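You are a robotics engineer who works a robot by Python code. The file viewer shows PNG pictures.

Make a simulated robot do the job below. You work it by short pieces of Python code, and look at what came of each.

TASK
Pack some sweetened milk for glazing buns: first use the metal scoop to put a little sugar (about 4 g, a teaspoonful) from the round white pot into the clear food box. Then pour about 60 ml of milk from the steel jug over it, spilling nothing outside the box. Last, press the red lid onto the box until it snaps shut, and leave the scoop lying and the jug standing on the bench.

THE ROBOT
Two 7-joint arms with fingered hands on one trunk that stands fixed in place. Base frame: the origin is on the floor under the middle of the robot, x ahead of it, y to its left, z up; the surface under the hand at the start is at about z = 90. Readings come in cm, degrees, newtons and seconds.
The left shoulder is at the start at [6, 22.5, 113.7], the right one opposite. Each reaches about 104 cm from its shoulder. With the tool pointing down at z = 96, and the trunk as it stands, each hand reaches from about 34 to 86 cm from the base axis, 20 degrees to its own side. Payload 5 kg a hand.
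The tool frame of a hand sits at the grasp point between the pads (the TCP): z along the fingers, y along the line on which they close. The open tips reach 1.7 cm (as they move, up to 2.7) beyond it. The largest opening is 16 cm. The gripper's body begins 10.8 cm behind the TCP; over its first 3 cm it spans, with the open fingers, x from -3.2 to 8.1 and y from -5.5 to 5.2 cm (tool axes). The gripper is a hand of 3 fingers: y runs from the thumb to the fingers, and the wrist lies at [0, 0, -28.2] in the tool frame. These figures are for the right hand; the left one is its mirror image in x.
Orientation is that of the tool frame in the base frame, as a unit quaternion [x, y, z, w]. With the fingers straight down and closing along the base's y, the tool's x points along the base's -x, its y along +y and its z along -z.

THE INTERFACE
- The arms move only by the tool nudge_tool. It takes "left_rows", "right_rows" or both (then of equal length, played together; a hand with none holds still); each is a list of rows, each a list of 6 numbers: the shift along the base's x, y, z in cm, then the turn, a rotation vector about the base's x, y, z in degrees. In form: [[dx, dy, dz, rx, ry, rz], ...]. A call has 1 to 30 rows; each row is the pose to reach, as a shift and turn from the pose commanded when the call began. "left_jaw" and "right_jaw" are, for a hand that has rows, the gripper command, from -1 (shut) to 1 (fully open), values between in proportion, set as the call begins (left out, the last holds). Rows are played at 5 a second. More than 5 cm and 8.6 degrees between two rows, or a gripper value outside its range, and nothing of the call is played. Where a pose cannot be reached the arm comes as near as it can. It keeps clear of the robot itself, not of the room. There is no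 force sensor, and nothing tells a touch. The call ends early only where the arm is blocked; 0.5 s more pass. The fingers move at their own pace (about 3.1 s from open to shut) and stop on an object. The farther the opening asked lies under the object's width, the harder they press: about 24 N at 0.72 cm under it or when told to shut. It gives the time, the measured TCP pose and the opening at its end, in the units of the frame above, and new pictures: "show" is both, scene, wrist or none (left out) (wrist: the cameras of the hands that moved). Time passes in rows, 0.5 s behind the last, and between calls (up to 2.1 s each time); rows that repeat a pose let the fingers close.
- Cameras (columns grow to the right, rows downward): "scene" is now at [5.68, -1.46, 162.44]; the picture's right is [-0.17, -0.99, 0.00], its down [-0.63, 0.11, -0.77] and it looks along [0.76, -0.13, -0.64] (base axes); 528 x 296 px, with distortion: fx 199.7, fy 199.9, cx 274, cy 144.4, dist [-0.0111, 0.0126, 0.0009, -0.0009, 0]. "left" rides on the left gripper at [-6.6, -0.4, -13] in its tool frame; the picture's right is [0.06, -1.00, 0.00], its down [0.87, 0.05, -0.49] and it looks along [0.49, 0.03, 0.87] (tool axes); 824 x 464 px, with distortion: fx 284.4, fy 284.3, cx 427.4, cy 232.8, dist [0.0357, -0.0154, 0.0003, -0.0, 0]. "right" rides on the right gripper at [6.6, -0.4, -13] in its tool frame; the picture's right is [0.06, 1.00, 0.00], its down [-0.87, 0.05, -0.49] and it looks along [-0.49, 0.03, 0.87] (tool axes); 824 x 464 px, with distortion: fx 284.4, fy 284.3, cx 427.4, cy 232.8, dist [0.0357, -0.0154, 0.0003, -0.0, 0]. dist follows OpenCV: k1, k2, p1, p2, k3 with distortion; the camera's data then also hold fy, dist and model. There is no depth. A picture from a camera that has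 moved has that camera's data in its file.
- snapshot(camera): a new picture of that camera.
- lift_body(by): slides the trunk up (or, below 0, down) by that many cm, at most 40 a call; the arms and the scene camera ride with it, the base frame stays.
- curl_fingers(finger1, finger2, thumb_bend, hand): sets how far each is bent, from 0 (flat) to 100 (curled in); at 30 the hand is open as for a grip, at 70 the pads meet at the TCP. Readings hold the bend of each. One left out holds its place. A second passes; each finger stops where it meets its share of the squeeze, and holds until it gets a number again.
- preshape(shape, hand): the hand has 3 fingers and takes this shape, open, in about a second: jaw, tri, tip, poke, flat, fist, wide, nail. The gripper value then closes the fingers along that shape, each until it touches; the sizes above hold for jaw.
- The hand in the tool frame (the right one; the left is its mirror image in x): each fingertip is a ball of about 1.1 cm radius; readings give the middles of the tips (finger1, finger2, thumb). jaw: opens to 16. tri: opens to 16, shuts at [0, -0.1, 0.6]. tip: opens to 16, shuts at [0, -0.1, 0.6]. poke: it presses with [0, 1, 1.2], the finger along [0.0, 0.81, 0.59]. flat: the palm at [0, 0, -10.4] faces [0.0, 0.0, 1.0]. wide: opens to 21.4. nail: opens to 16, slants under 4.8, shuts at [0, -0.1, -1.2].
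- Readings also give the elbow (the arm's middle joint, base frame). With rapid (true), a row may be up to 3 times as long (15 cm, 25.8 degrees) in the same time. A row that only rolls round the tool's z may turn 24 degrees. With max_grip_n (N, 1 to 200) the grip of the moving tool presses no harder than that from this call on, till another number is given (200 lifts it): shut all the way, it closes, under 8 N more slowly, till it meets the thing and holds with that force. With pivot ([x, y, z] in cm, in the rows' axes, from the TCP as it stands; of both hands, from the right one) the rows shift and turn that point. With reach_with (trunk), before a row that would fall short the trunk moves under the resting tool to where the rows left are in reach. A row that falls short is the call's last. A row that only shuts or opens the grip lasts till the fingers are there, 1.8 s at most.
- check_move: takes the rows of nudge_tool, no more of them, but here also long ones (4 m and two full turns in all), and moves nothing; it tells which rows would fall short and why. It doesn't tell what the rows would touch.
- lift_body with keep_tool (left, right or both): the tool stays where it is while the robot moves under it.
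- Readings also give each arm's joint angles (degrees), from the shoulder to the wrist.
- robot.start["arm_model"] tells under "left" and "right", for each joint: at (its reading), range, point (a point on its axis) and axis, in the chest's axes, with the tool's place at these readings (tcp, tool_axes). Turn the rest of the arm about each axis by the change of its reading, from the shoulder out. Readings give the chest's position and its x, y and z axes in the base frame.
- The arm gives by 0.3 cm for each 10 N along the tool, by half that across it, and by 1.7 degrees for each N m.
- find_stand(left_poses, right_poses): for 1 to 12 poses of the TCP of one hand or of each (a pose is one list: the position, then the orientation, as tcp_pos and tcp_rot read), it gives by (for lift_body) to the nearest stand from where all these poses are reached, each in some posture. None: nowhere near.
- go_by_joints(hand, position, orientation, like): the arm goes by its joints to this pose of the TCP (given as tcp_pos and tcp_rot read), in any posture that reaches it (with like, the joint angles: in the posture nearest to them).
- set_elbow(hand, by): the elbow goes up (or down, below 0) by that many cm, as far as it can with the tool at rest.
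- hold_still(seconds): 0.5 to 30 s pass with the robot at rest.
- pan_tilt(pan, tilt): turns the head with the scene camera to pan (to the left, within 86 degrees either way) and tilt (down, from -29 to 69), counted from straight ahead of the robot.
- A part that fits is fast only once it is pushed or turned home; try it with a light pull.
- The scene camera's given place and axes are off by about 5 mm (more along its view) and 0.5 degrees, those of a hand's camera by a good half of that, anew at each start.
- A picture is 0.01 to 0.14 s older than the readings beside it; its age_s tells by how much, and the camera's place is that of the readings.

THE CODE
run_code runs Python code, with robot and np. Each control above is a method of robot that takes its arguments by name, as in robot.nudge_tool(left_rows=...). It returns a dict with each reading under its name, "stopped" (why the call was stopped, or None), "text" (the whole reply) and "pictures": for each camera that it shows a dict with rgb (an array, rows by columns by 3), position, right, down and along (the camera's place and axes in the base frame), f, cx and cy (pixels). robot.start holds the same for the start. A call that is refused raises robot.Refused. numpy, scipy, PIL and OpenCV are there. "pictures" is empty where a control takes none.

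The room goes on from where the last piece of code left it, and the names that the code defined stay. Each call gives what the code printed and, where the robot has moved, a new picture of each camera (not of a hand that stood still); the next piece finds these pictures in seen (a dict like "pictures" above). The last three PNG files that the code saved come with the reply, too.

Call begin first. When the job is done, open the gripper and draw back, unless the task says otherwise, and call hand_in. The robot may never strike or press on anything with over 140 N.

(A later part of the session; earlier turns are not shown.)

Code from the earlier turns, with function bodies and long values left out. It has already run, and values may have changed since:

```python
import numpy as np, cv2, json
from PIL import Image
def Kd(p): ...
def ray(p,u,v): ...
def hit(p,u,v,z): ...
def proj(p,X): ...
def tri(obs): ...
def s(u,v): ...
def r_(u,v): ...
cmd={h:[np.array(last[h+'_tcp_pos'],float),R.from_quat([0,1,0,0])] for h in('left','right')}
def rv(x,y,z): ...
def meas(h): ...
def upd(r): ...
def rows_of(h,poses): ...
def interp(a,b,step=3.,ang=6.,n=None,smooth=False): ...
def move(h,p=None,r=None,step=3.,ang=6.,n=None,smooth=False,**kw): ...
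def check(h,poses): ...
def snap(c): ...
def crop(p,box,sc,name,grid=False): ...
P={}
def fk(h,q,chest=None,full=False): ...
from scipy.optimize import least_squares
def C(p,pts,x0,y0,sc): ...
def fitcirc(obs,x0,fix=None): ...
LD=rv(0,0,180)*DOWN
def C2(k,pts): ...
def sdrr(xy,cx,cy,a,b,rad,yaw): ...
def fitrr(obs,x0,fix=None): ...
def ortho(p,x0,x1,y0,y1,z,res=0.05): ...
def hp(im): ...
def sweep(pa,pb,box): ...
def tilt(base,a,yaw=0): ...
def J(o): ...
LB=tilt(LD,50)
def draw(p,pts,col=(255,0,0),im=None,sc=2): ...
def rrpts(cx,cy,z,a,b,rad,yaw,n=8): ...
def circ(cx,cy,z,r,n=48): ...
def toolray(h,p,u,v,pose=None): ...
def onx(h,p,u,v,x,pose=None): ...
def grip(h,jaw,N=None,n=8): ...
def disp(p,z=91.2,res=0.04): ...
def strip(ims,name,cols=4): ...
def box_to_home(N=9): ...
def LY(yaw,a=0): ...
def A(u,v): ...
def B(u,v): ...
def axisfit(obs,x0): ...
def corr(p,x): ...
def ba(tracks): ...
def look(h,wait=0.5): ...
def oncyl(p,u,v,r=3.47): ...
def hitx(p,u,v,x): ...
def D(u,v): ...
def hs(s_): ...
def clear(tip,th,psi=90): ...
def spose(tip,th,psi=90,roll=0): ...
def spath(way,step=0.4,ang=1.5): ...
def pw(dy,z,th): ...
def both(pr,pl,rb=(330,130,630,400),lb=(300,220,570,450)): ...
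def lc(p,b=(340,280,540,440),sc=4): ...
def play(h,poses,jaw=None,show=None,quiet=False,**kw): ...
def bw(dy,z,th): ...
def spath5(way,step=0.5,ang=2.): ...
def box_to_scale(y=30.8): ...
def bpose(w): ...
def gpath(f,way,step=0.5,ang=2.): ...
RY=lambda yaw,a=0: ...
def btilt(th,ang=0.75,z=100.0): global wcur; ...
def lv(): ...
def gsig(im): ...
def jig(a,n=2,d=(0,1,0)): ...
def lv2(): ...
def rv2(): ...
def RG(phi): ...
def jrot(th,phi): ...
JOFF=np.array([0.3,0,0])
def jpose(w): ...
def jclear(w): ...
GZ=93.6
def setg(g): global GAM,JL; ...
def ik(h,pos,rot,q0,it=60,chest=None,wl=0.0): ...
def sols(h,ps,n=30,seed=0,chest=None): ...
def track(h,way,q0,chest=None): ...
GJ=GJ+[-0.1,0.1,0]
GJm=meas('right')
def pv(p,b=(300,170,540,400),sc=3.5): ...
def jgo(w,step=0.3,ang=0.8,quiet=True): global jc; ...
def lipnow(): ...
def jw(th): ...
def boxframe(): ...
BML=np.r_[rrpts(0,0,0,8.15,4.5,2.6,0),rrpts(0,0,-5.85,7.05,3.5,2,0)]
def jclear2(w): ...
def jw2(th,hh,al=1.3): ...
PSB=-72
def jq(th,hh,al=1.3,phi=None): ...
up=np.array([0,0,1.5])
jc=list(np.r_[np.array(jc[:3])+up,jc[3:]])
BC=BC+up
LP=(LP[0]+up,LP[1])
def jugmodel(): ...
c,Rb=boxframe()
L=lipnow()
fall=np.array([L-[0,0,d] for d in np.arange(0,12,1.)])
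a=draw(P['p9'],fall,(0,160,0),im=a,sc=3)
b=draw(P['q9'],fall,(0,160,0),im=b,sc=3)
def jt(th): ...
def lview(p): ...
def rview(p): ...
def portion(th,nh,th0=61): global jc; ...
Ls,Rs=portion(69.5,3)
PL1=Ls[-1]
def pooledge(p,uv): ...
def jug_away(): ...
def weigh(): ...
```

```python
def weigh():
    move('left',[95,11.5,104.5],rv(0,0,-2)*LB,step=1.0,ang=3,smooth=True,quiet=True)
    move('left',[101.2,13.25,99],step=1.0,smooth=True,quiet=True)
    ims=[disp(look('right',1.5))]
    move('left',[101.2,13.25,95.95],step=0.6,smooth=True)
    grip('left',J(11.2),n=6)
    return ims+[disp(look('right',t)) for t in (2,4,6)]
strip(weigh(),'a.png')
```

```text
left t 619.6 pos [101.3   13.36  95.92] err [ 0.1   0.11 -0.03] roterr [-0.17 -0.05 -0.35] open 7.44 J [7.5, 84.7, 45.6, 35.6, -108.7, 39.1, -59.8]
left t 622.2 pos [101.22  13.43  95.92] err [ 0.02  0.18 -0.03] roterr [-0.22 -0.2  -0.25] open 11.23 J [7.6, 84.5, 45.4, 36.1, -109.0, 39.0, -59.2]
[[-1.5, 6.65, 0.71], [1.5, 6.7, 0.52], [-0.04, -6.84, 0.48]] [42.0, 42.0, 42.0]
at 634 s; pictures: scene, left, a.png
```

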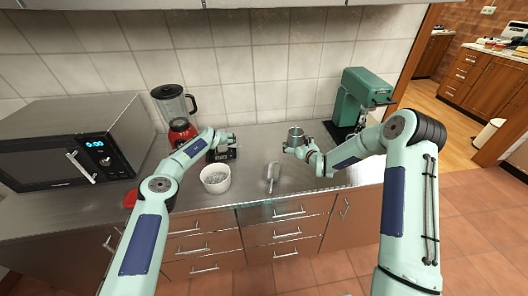

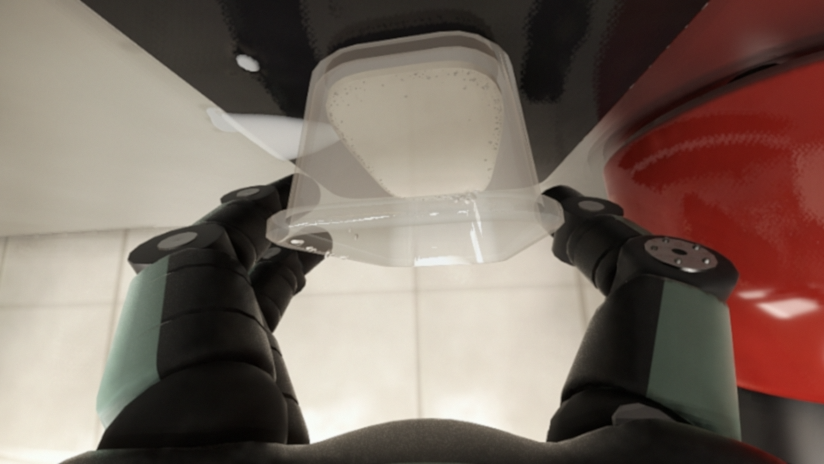

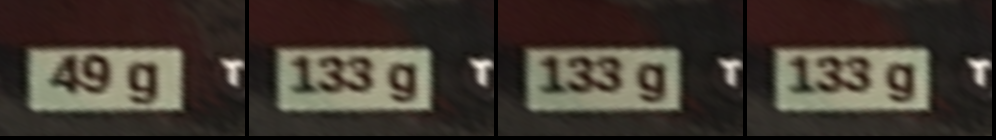

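```python
grip('left',-1,14,n=6)
move('left',[101.2,13.25,100],step=0.8,smooth=True,quiet=True)
move('left',[92,9,106],rv(0,0,-5)*LB,step=1.0,smooth=True,quiet=True)
jgo(jq(0,13,-18,20),0.9,2.5)
move('left',LP[0]+[0,2,3],rv(0,0,PSB-2)*LB,step=1.0,ang=3,smooth=True,quiet=True)
move('left',*LP,step=0.4,ang=0.9,smooth=True)
AL=2.4
def jt(th): return jq(th,float(np.interp(th,[52,56,60,64,68,72,76],[6.8,5.9,5.3,4.7,4.1,3.6,3.3])),AL)
print([jclear2(jt(t)) for t in (52,56,64,72)])
jgo(jq(0,13,-11,28),0.8,2);jgo(jq(25,11,-4,45),0.6,2);jgo(jq(45,8.2,1.0,56),0.5,1.5);jgo(jt(52),0.3,1.2);jgo(jt(56),0.3,1.0)
jgo(jt(62),0.3,1.0,quiet=False)
P['p11']=look('left',1.5);P['q11']=look('right',0)
c,Rb=boxframe();L=lipnow();fall=np.array([L-[0,0,d] for d in np.arange(0,12,1.)])
a=draw(P['p11'],fall,(0,160,0),sc=3);a=draw(P['p11'],c+Rb.apply([[-2.21,y,-5.6] for y in np.linspace(-3,3,7)]),(255,0,0),im=a,sc=3)
Image.fromarray(a[:,700:1900][::-1,::-1]).save('a.png')
```

```text
left t 637.0 pos [101.22  13.29  95.87] err [ 0.02  0.04 -0.08] roterr [-0.22 -0.2  -0.25] open 7.52 J [7.6, 84.5, 45.4, 36.0, -108.9, 39.0, -59.3]
[[-1.51, 4.38, 0.57], [1.45, 4.69, 0.58], [-0.05, -5.32, 0.53]] [53.0, 52.0, 50.0]
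left t 656.6 pos [ 77.93 -11.94 101.14] err [-0.07  0.07  0.01] roterr [-0.45 -0.16  0.  ] open 7.47 J [11.7, 79.0, 63.0, 61.6, -73.6, 59.8, -142.9]
[array([2.3, 1.8, 1.4, 1.3]), array([2. , 1.5, 1.7, 1.2]), array([1.4, 1.3, 2.2, 1.4]), array([1.3, 1.2, 2. , 1.6])]
right t 671.1 pos [ 79.99 -17.19 107.91] err [ 0.04  0.07 -0.03] roterr [-0.32  0.09  0.05] open 7.31 J [-6.5, 36.5, -7.1, 99.1, -120.7, -2.4, 119.6]
at 673 s; pictures: scene, right, left, a.png
```

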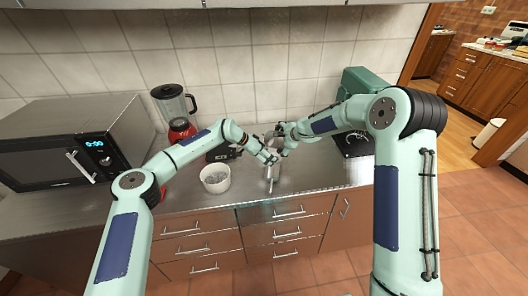

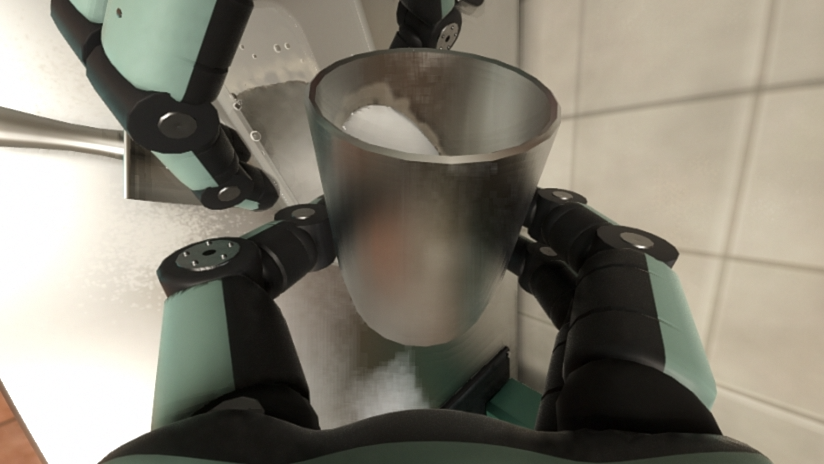

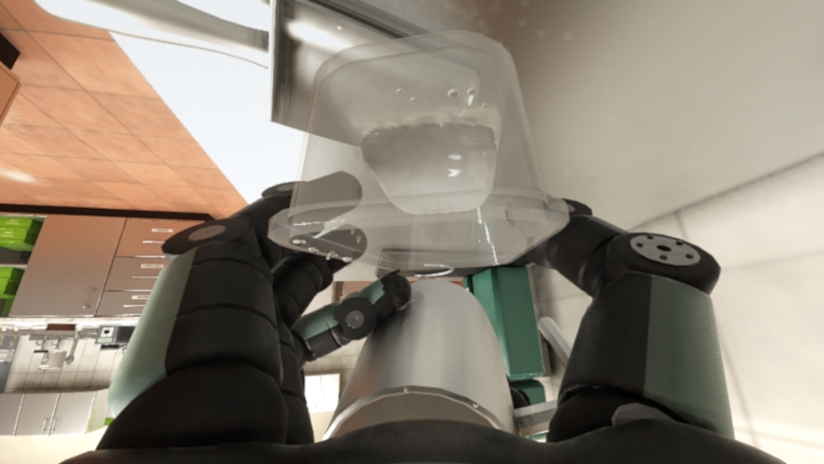

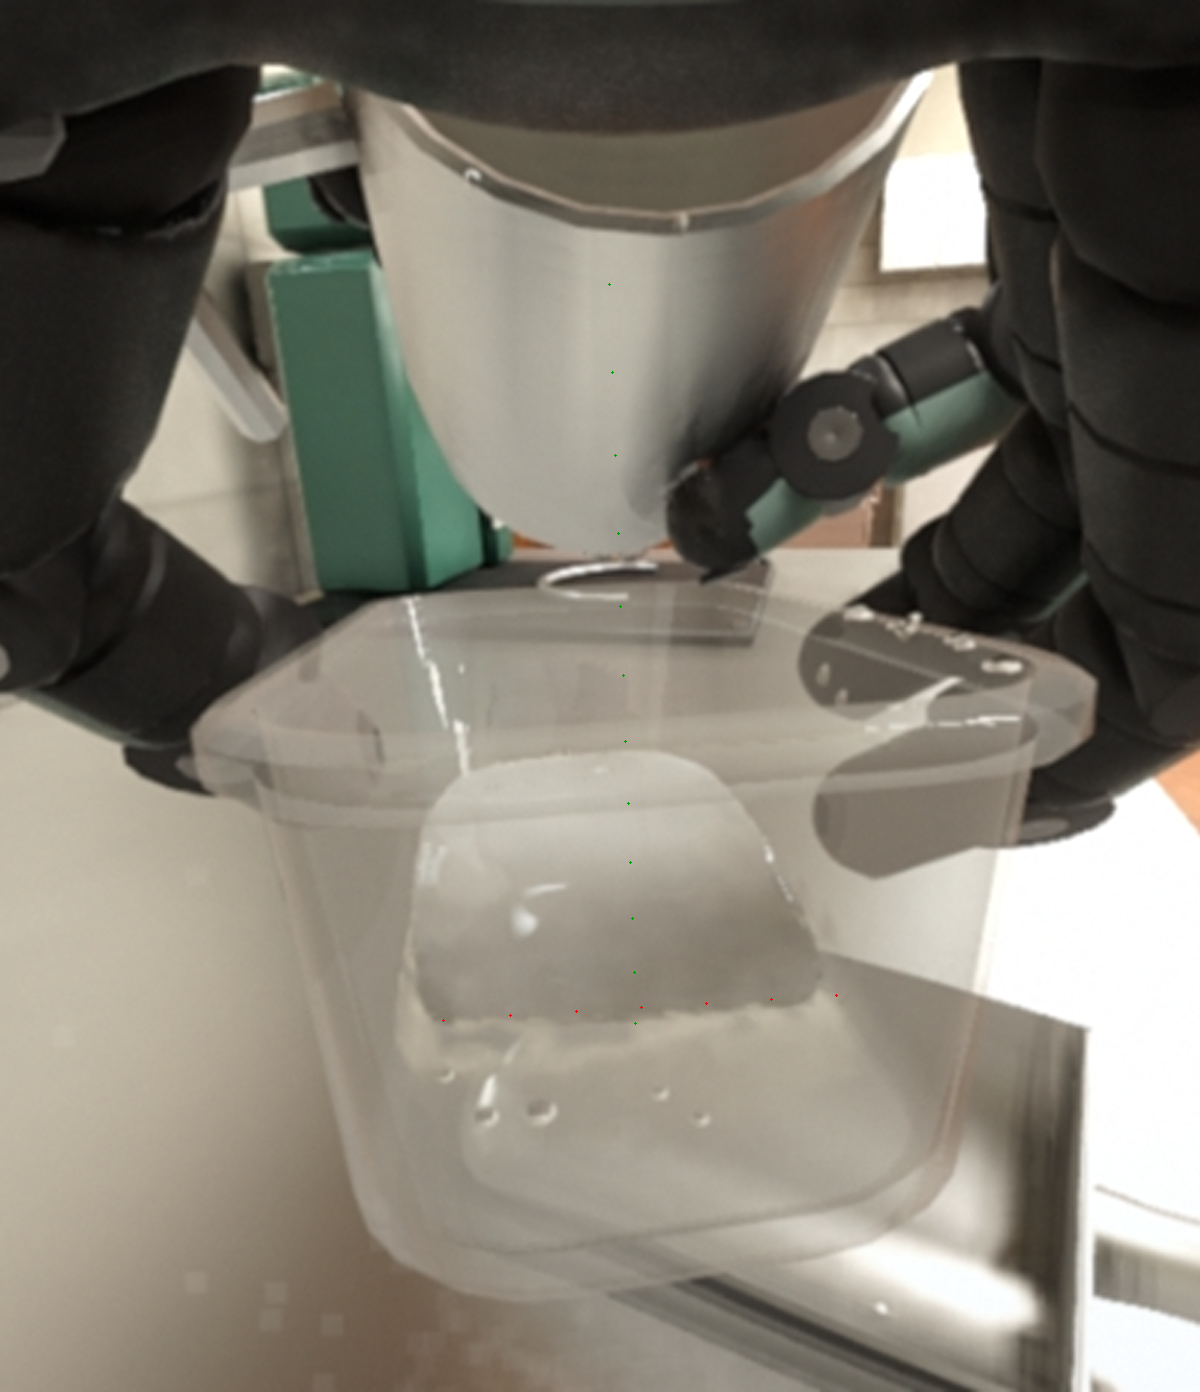

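```python
BCs=BC.copy();BC=BC+np.array([0.25,0.08,0])
def portion(th,nh,th0):
    global jc
    Ls=[];Rs=[]
    def shot(): Ls.append(look('left',0));Rs.append(look('right',0))
    up_=gpath(jpose,[jc,jt(th0)],0.5,1.0)+[jpose(jt(t)) for t in np.linspace(th0,th,4)[1:]]
    play('right',up_,quiet=True);shot()
    for i in range(nh): upd(robot.hold_still(seconds=0.5));shot()
    play('right',[jpose(jt(t)) for t in (th-3,th-7,th-10,60)],quiet=True);jc=jt(60);shot()
    upd(robot.hold_still(seconds=3));shot()
    return Ls,Rs
Ls,Rs=portion(72,1,66);BC=BCs
c,Rb=boxframe()
a=draw(Ls[-1],c+Rb.apply([[x,y,-5.6] for y in np.linspace(-3,3,7) for x in(-2.21,-3.35)]),(255,0,0),sc=3)
strip([lview(p) for p in Ls],'a.png',4);Image.fromarray(a[:800,800:1800][::-1,::-1]).save('b.png')
```

```text
at 681 s; pictures: scene, right, b.png
```

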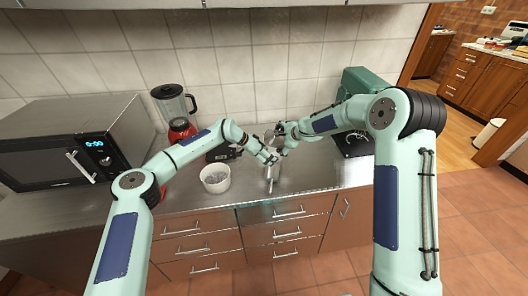

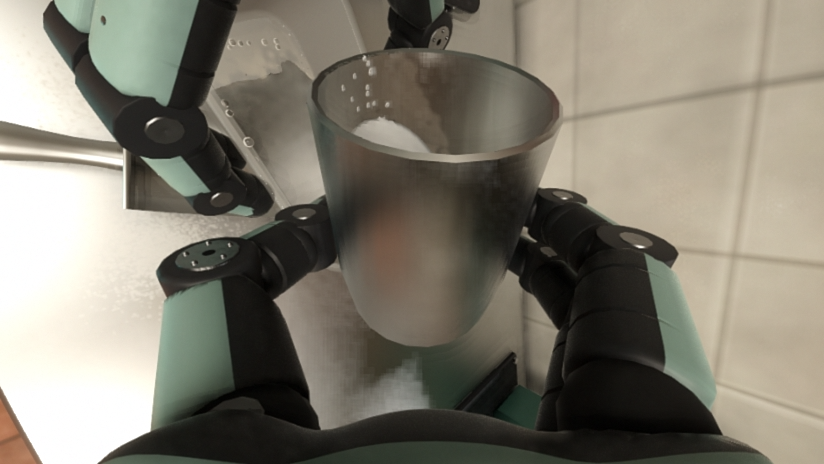

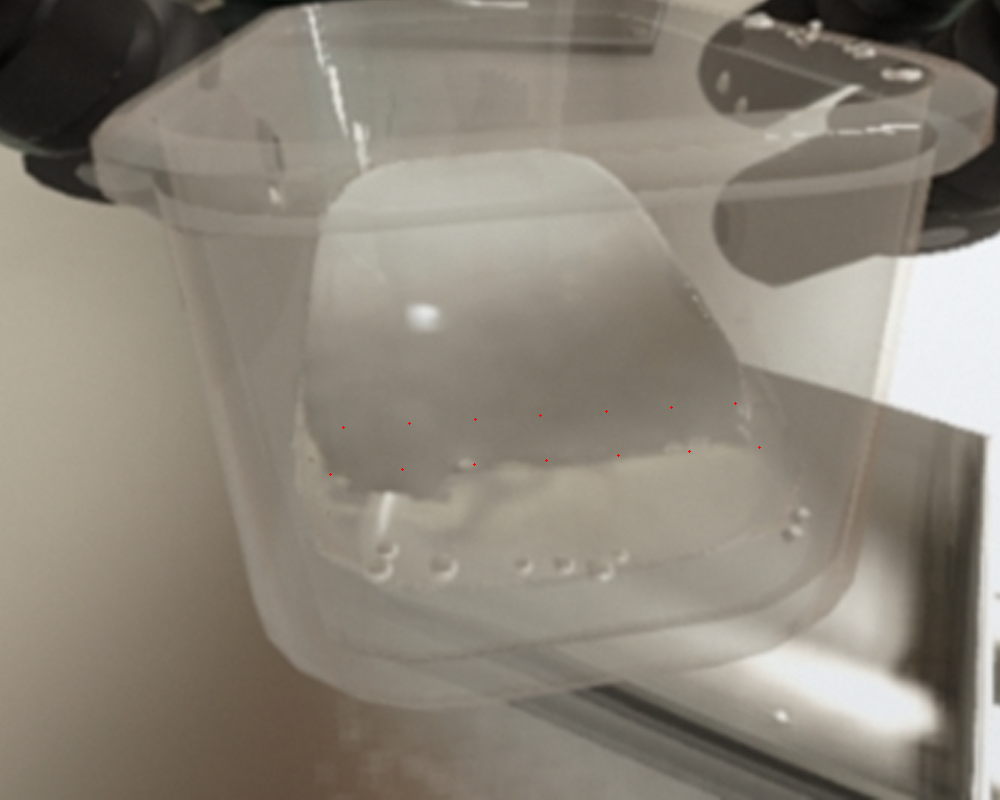

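```python
strip([lview(p) for p in Ls],'b.png',2)
jgo(jt(52),0.4,2);jgo(jq(45,8.2,1.5,56),0.5,2);upd(robot.hold_still(seconds=1.5))
jgo(jq(25,11,0,45),0.6,2.5);upd(robot.hold_still(seconds=1.5))
jgo(jq(0,13,-11,28),0.7,2.0);jgo(jq(0,13,-18,20),0.9,2.5)
move('left',LP[0]+[0,2,4],rv(0,0,PSB-2)*LB,step=0.6,ang=1.2,smooth=True,quiet=True)
move('left',[88,6,106],rv(0,0,-20)*LB,step=1.2,ang=4,smooth=True,quiet=True)
jgo([84,-22,111,0,10],0.9,2.5)
strip(weigh(),'a.png')
```

```text
left t 716.9 pos [101.17  13.31  96.01] err [-0.03  0.06  0.06] roterr [ 0.14 -0.16 -0.21] open 7.43 J [7.1, 83.8, 43.2, 36.5, -107.4, 38.5, -58.4]
left t 719.7 pos [101.2   13.29  95.99] err [0.   0.04 0.04] roterr [ 0.14 -0.16 -0.21] open 11.13 J [7.0, 84.0, 43.2, 36.2, -107.2, 38.5, -58.7]
[[-1.45, 6.7, 0.68], [1.48, 6.74, 0.69], [-0.09, -6.85, 0.48]] [42.0, 42.0, 42.0]
at 732 s; pictures: scene, right, left, b.png, a.png
```

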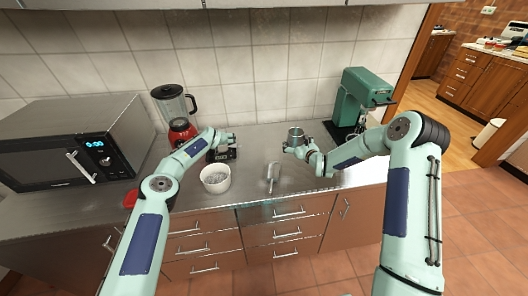

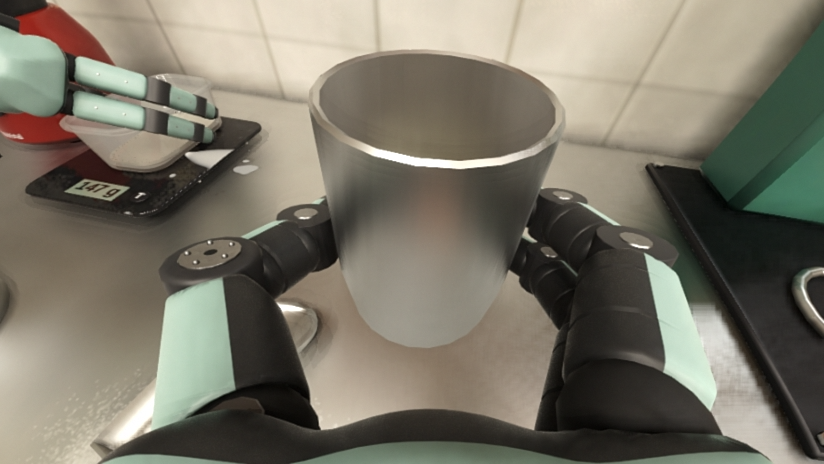

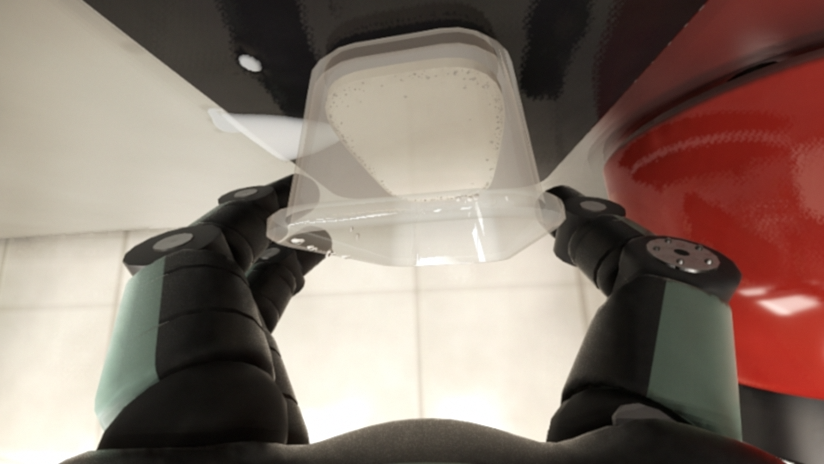

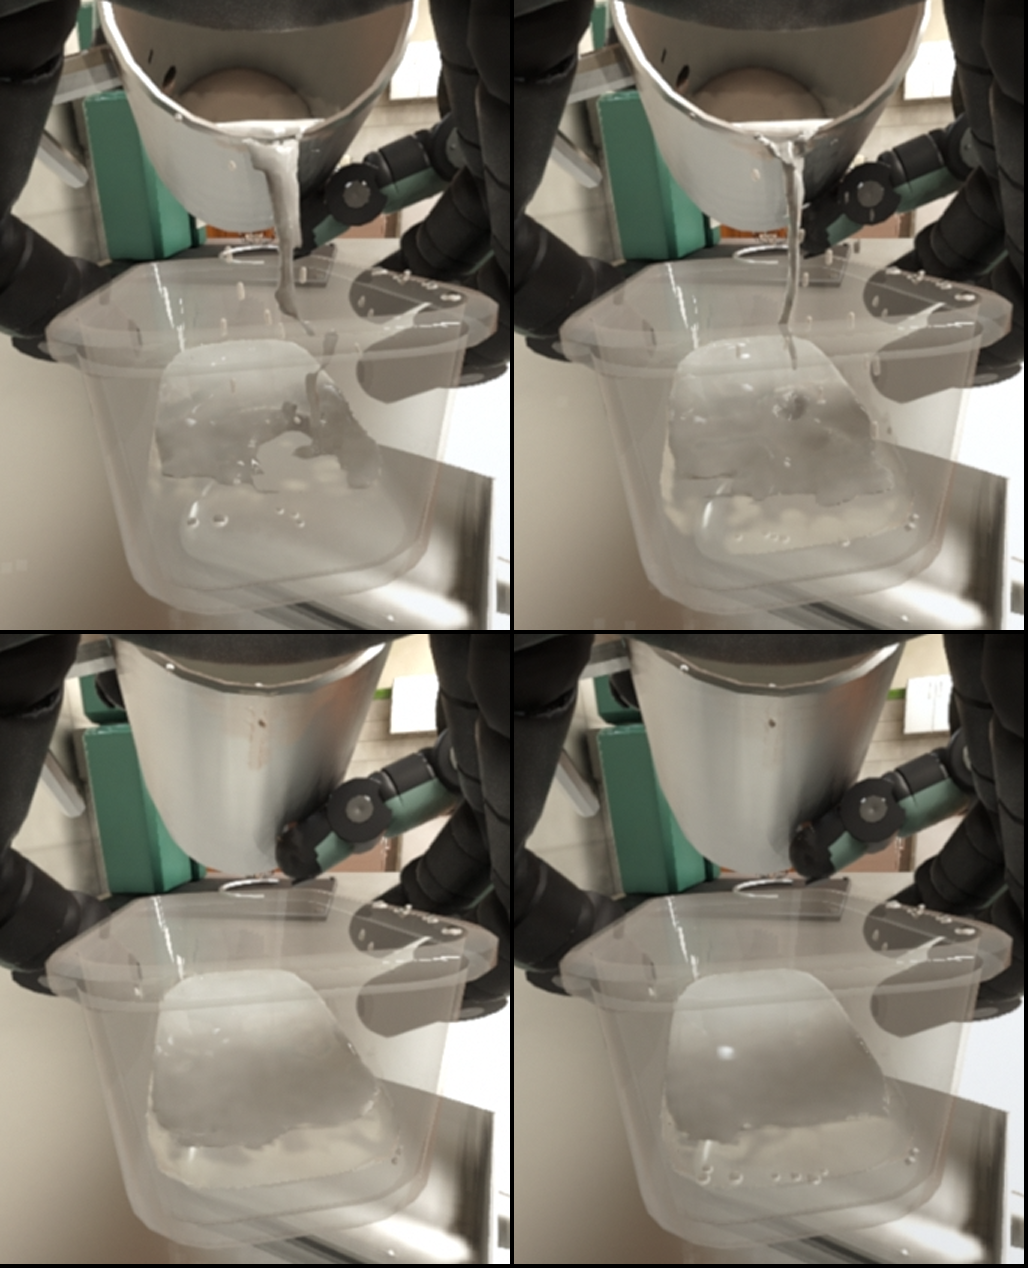

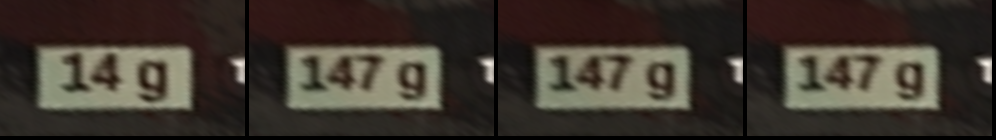

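```python
grip('left',-1,14,n=6)
move('left',[101.2,13.25,100],step=0.8,smooth=True,quiet=True)
move('left',[96,13.3,106],step=1.0,smooth=True,quiet=True)
move('left',[84,16,107],step=1.2,smooth=True,quiet=True)
move('left',[71.4,30.6,106],step=1.2,smooth=True,quiet=True)
move('left',[71.4,30.6,96],step=1.0,smooth=True,quiet=True)
move('left',[71.4,30.6,94.1],step=0.4)
grip('left',J(11.2),n=6)
move('left',[69,30.6,104],step=1.2,quiet=True)
P['j10']=look('right')
strip([cv2.resize(P[k]['rgb'][30:360,290:580],None,fx=3,fy=3,interpolation=cv2.INTER_CUBIC) for k in('j8','j10')],'a.png')
```

```text
left t 734.3 pos [101.19  13.28  95.97] err [-0.01  0.03  0.02] roterr [ 0.09 -0.21 -0.36] open 7.57 J [7.1, 84.0, 43.3, 36.2, -107.1, 38.6, -58.8]
[[-1.53, 4.54, 0.63], [1.51, 4.83, 0.59], [-0.05, -5.13, 0.5]] [53.0, 51.0, 50.0]
left t 752.4 pos [71.4  30.74 94.22] err [0.   0.14 0.12] roterr [ 0.09 -0.21 -0.36] open 7.56 J [50.5, 52.5, 46.6, 118.8, -163.7, 47.0, -1.5]
left t 758.6 pos [71.37 30.74 94.21] err [-0.03  0.14  0.11] roterr [ 0.09 -0.21 -0.36] open 10.77 J [50.5, 52.5, 46.6, 118.8, -163.7, 47.0, -1.5]
[[-1.43, 6.58, 0.57], [1.45, 6.67, 0.57], [0.04, -6.79, 0.55]] [42.0, 42.0, 43.0]
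at 761 s; pictures: scene, left, a.png
```

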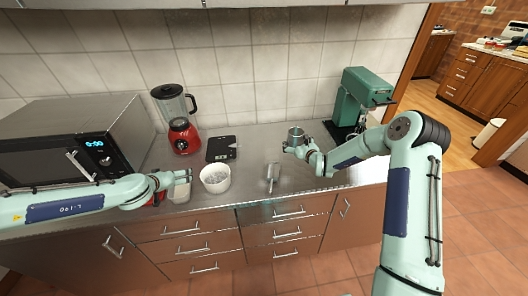

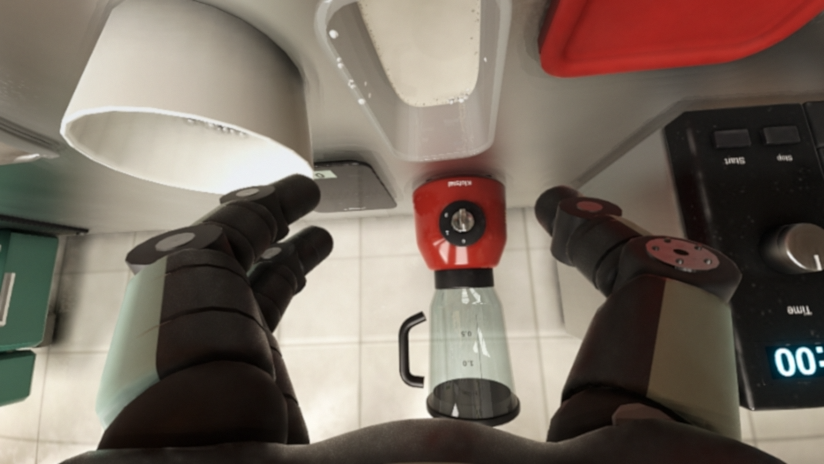

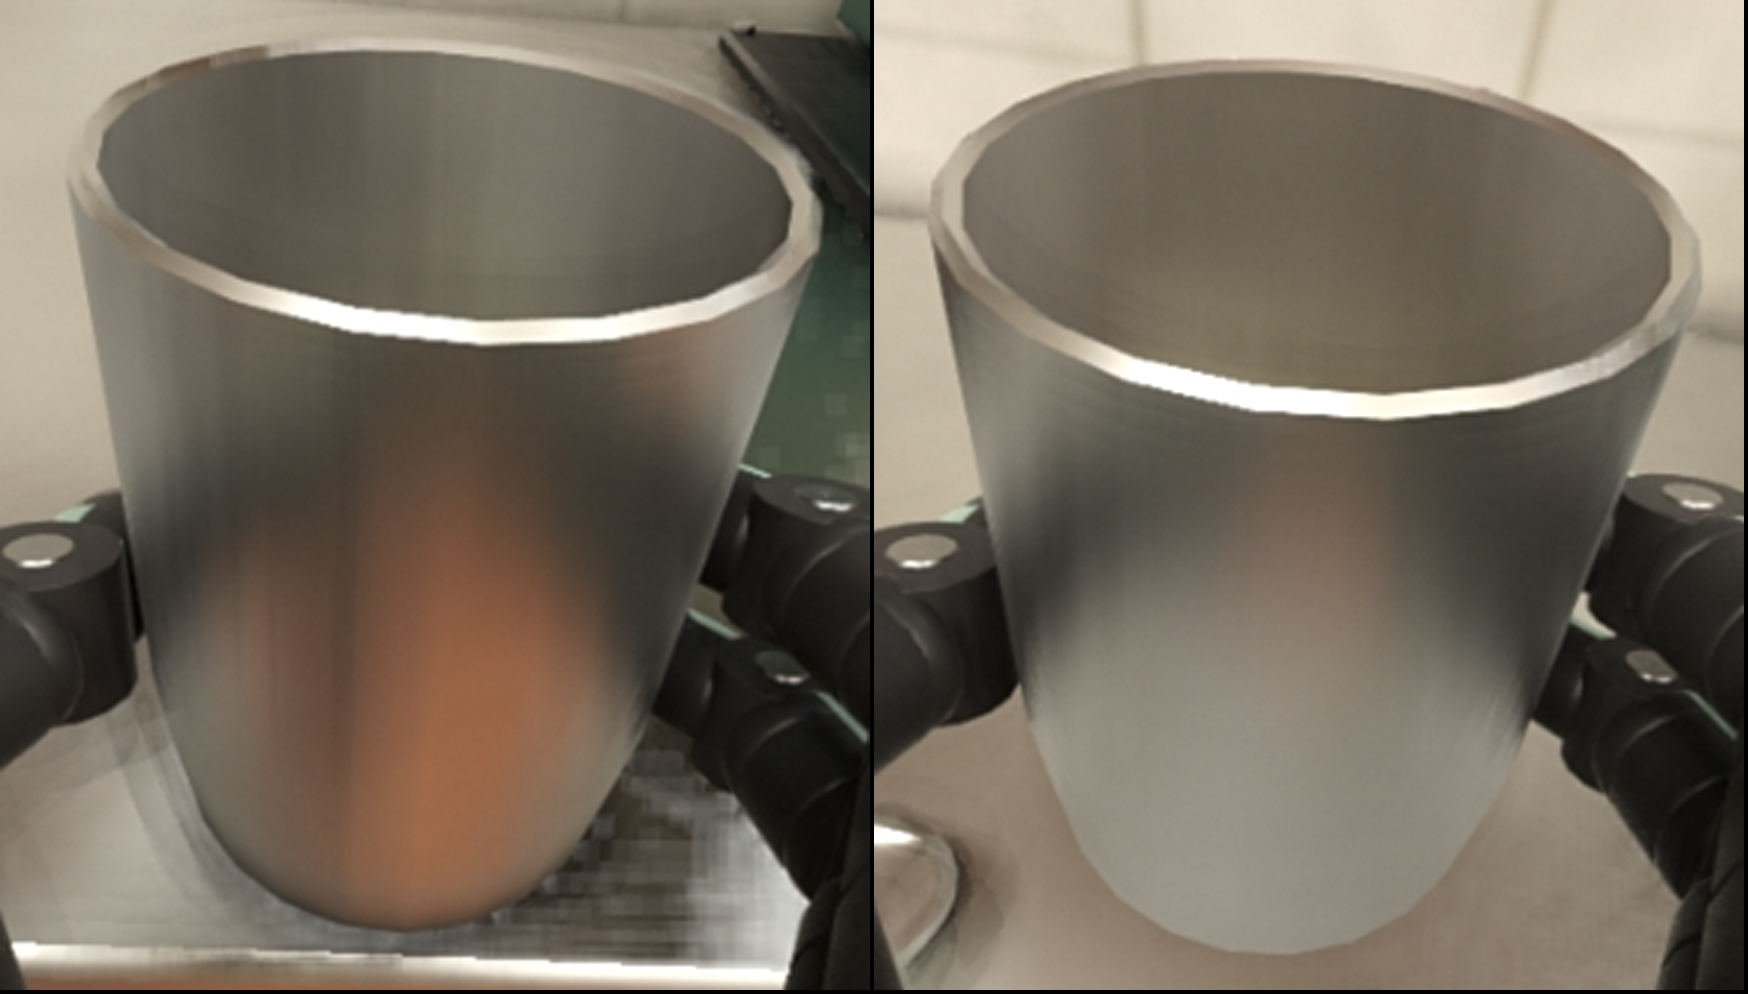

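```python
def fitjug(p,rimpts,basepts,pose):
    pos,q=pose;Rj=q*RG(0).inv()
    def loc(u,v):
        (pp,uu,vv),=C(p,[(u,v)],290,30,3);return Rj.inv().apply(np.array(pp['position'])-pos),Rj.inv().apply(ray(pp,uu,vv))
    obs=[(loc(*uv),100.6-GZ,3.8) for uv in rimpts]+[(loc(*uv),90-GZ,4.16) for uv in basepts]
    def f(x):
        Rr=rv(x[3],x[4],0);o_=[]
        for (o,d),z,r in obs:
            o2=Rr.inv().apply(o-x[:3]);d2=Rr.inv().apply(d);o_.append(np.linalg.norm((o2+d2*(z-o2[2])/d2[2])[:2])-r)
        return o_
    s_=least_squares(f,np.zeros(5));return s_.x,np.std(s_.fun)
print(fitjug(P['j8'],[(85,165),(130,248),(245,295),(480,333),(700,310),(805,215),(740,115),(560,62),(380,45),(180,70)],[(405,932),(300,905),(510,908),(220,840),(580,845)],GJm))
x,sd=fitjug(P['j10'],[(u-874,v) for u,v in [(948,205),(1000,305),(1130,372),(1385,407),(1600,368),(1685,265),(1600,145),(1450,87),(1250,65),(1050,100)]],[(u-874,v) for u,v in[(1280,955),(1170,935),(1400,920),(1090,860),(1470,850)]],meas('right'));print(x,sd)
```

```text
(array([-0.36,  0.05, -0.14, -0.51,  0.29]), np.float64(0.06011408774101019))
[-0.69  0.02 -0.42 -0.14 -1.15] 0.040690396431762144
at 761 s; pictures: none, as the robot has not moved
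```

```python
RJ=rv(0,1.4,0)*RG(0);G2=GJ+[0.8,0,0.3]
move('right',G2+[0,0,7],RJ,step=1.5,smooth=True,quiet=True)
move('right',G2+[0,0,1],step=0.8,smooth=True,quiet=True)
move('right',G2+[0,0,-0.05],step=0.25)
P['j11']=look('right')
grip('right',1,n=8)
P['j12']=look('right')
move('right',G2+[-1.5,0,15],step=1.5,quiet=True)
move('right',[66,-32,118],RG(0),step=2)
strip([P[k]['rgb'][0:420,230:640] for k in('j11','j12')],'a.png')
move('left',[68,40,108],LD,jaw=1)
P['k1']=look('left',1.0)
```

```text
right t 769.8 pos [ 66.22 -36.66  93.81] err [-0.18 -0.11 -0.04] roterr [ 0.03 -0.12  0.16] open 7.23 J [33.1, 47.8, 4.1, 128.3, -0.7, -79.2, 90.0]
right t 774.0 pos [ 66.32 -36.58  93.9 ] err [-0.08 -0.03  0.05] roterr [-0.07 -0.02  0.09] open 15.96 J [32.9, 47.6, 4.1, 128.3, -0.7, -79.0, 90.0]
[[1.5, 9.02, 0.64], [-1.51, 9.04, 0.58], [0.01, -9.11, 0.51]] [30.0, 30.0, 30.0]
right t 779.0 pos [ 66.08 -31.88 118.  ] err [0.08 0.12 0.  ] roterr [-0.19 -0.02 -0.13] open 15.96 J [20.0, 13.0, 9.9, 137.0, 8.4, -50.1, 82.1]
left t 781.7 pos [ 68.08  40.11 108.08] err [0.08 0.11 0.08] roterr [-0.   -0.23 -0.11] open 15.95 J [29.2, 42.5, 35.3, 69.9, -71.8, 91.9, -107.5]
at 783 s; pictures: scene, right, left, a.png
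```

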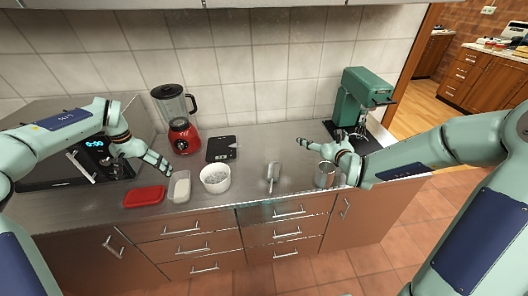

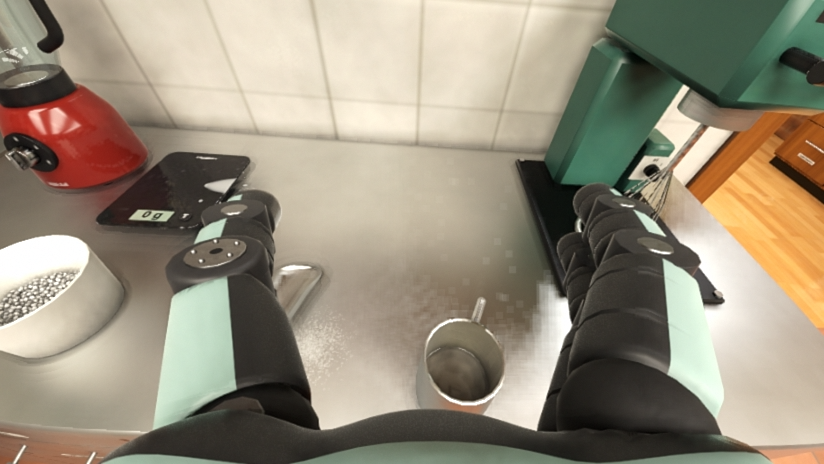

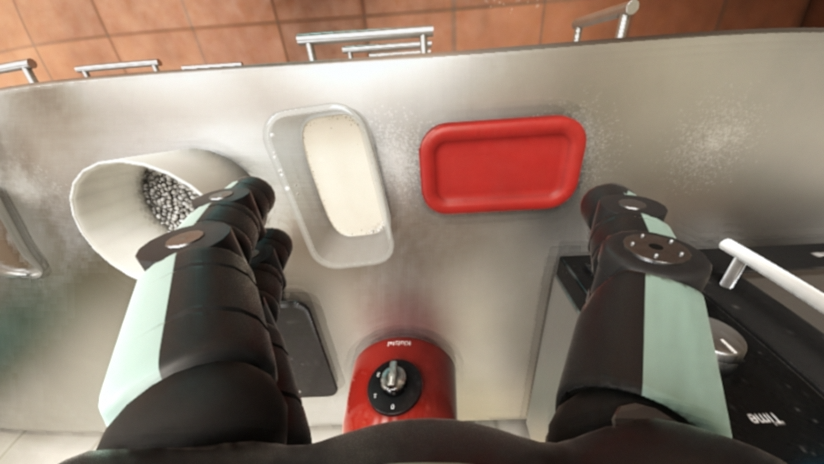

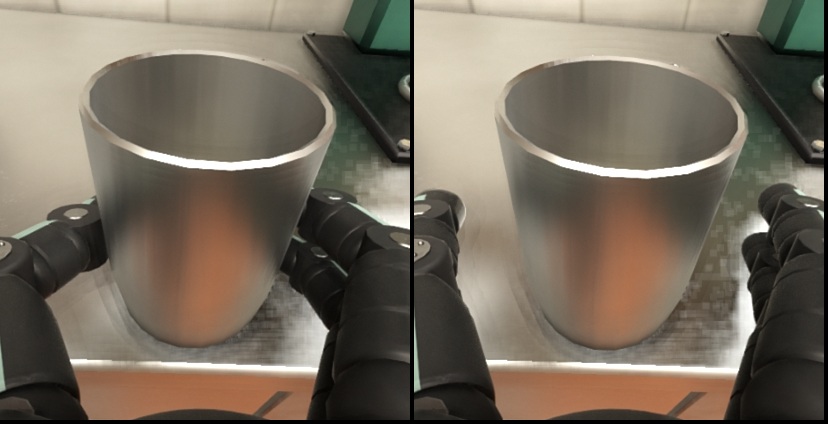

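```python
from PIL import Image
p=P['k1']
Image.fromarray(p['rgb']).resize((1648,928),Image.LANCZOS).save('k1.png')
print(meas('left'))
```

```text
(array([ 68.07,  40.1 , 108.1 ]), Rotation.from_matrix(array([[ 1.  , -0.  ,  0.01],
                            [-0.  , -1.  , -0.  ],
                            [ 0.01, -0.  , -1.  ]])))
at 783 s; pictures: k1.png
```

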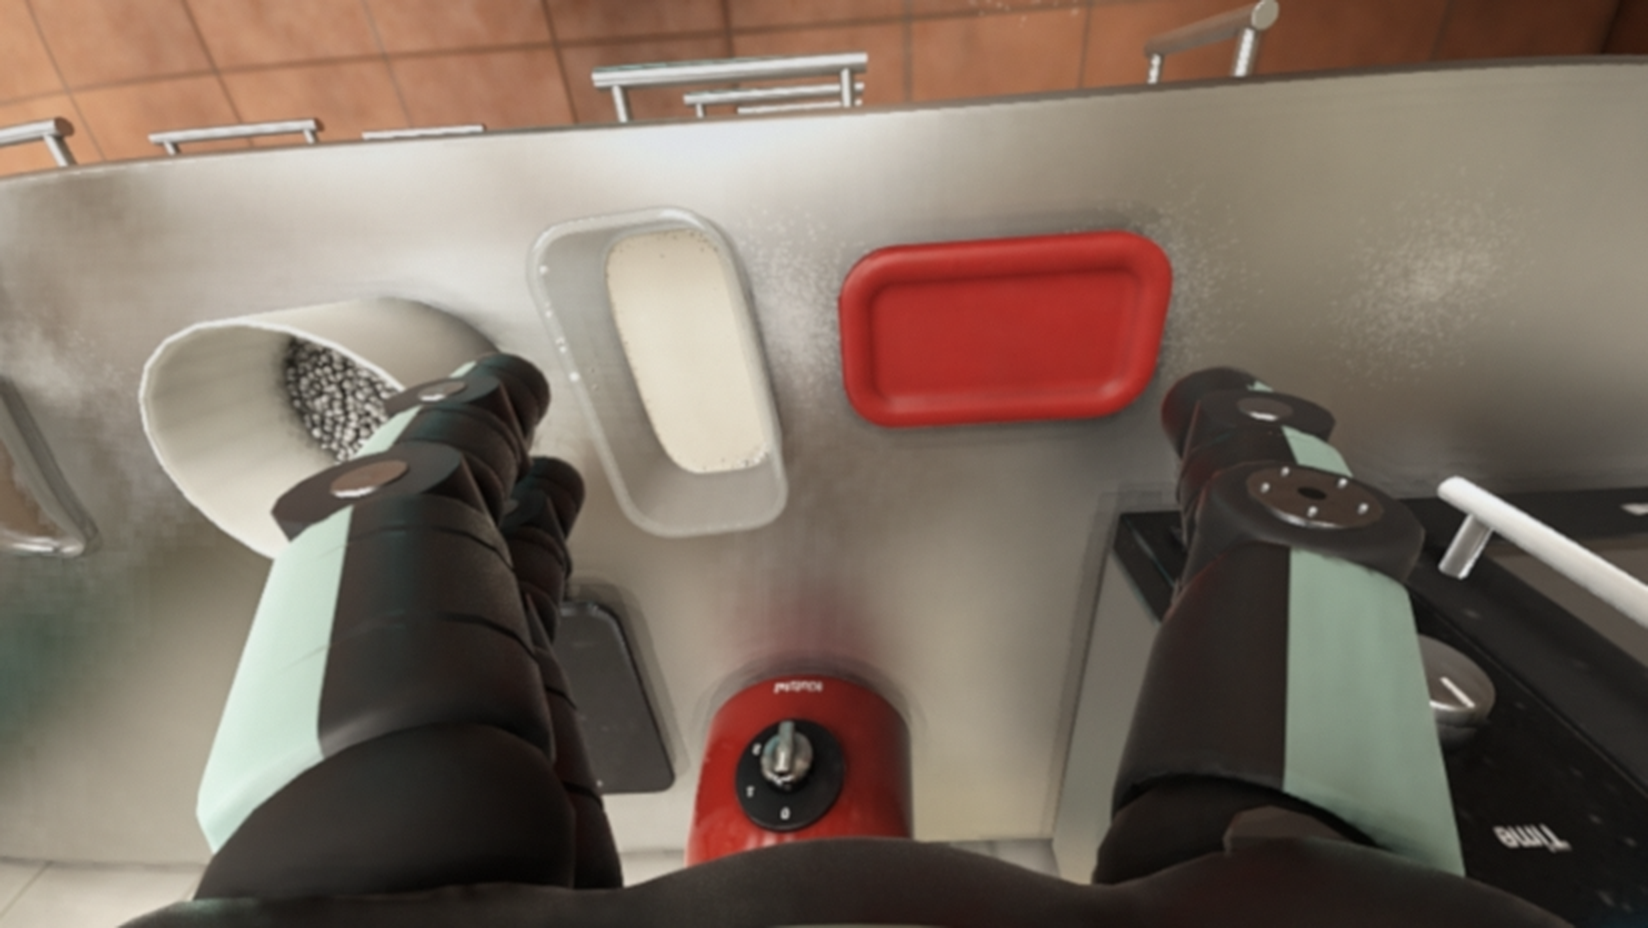

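```python
move('left',(71,48,104),LD,smooth=True);P['l1']=look('left')
move('left',(62,48,104),LB,smooth=True);move('left',(63,48,95.5),LB,smooth=True);P['l2']=look('left')
move('left',(60,40,98),LB,smooth=True,quiet=True);move('left',(61,31,97),LB,smooth=True);P['l3']=look('left')
for k in ['l1','l2','l3']:
    Image.fromarray(P[k]['rgb']).resize((1648,928),Image.LANCZOS).save(k+'.png')
```

```text
left t 784.2 pos [ 71.13  48.17 104.08] err [0.13 0.17 0.08] roterr [-0.34  0.   -0.23] open 15.95 J [30.7, 51.2, 32.6, 53.3, -74.1, 95.8, -120.7]
left t 788.8 pos [ 61.86  48.08 103.99] err [-0.14  0.08 -0.01] roterr [-0.31 -0.41 -0.15] open 15.95 J [86.3, 36.3, 66.5, 123.5, -142.1, 21.5, -14.0]
left t 790.2 pos [62.9  48.01 95.54] err [-0.1   0.01  0.04] roterr [-0.26 -0.41 -0.25] open 15.95 J [83.8, 51.2, 62.9, 121.2, -154.6, 30.5, -18.1]
STOPPED None ['left hand out of reach, approached as far as the arm can: row 5 (row 5: joint 5 at its end (1 is at the shoulder); short by 1.0 cm and 1.0 degrees)'] [60.92 32.   97.29] [74.6, 64.0, 73.0, 137.5, -164.1, 70.0, -28.3]
Traceback (most recent call last):
  File "code97", line 3, in <module>
    move('left',(60,40,98),LB,smooth=True,quiet=True);move('left',(61,31,97),LB,smooth=True);P['l3']=look('left')
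                                                      ~~~~^^^^^^^^^^^^^^^^^^^^^^^^^^^^^^^^^^
  File "code3", line 40, in move
    return play(h,interp(cmd[h],(p,r),step,ang,n,smooth),**kw)
  File "code28", line 13, in play
    print('STOPPED',r['stopped'],bad,meas(h)[0],last[h+'_joint angles']);cmd[h]=list(meas(h));raise RuntimeError('stopped')
                                                                                              ^^^^^^^^^^^^^^^^^^^^^^^^^^^^^
RuntimeError: stopped
at 794 s; pictures: scene, left
```

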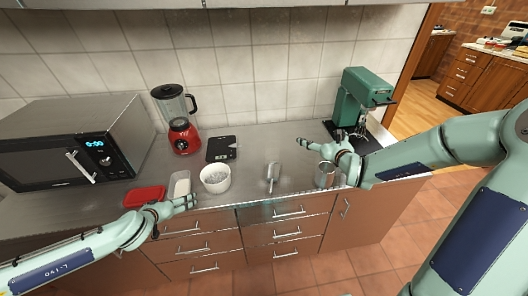

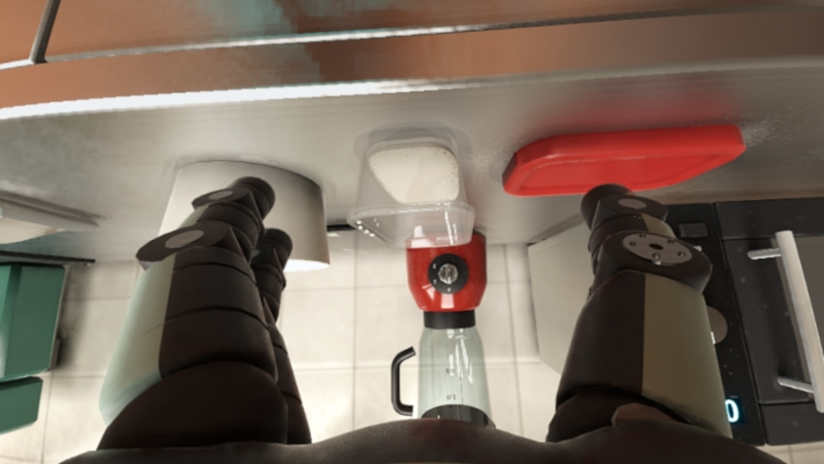

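```python
P['l3']=look('left')
for k in ['l1','l2','l3']:
    Image.fromarray(P[k]['rgb']).resize((1648,928),Image.LANCZOS).save(k+'.png')
```

```text
at 794 s; pictures: scene, l1.png, l2.png, l3.png
```

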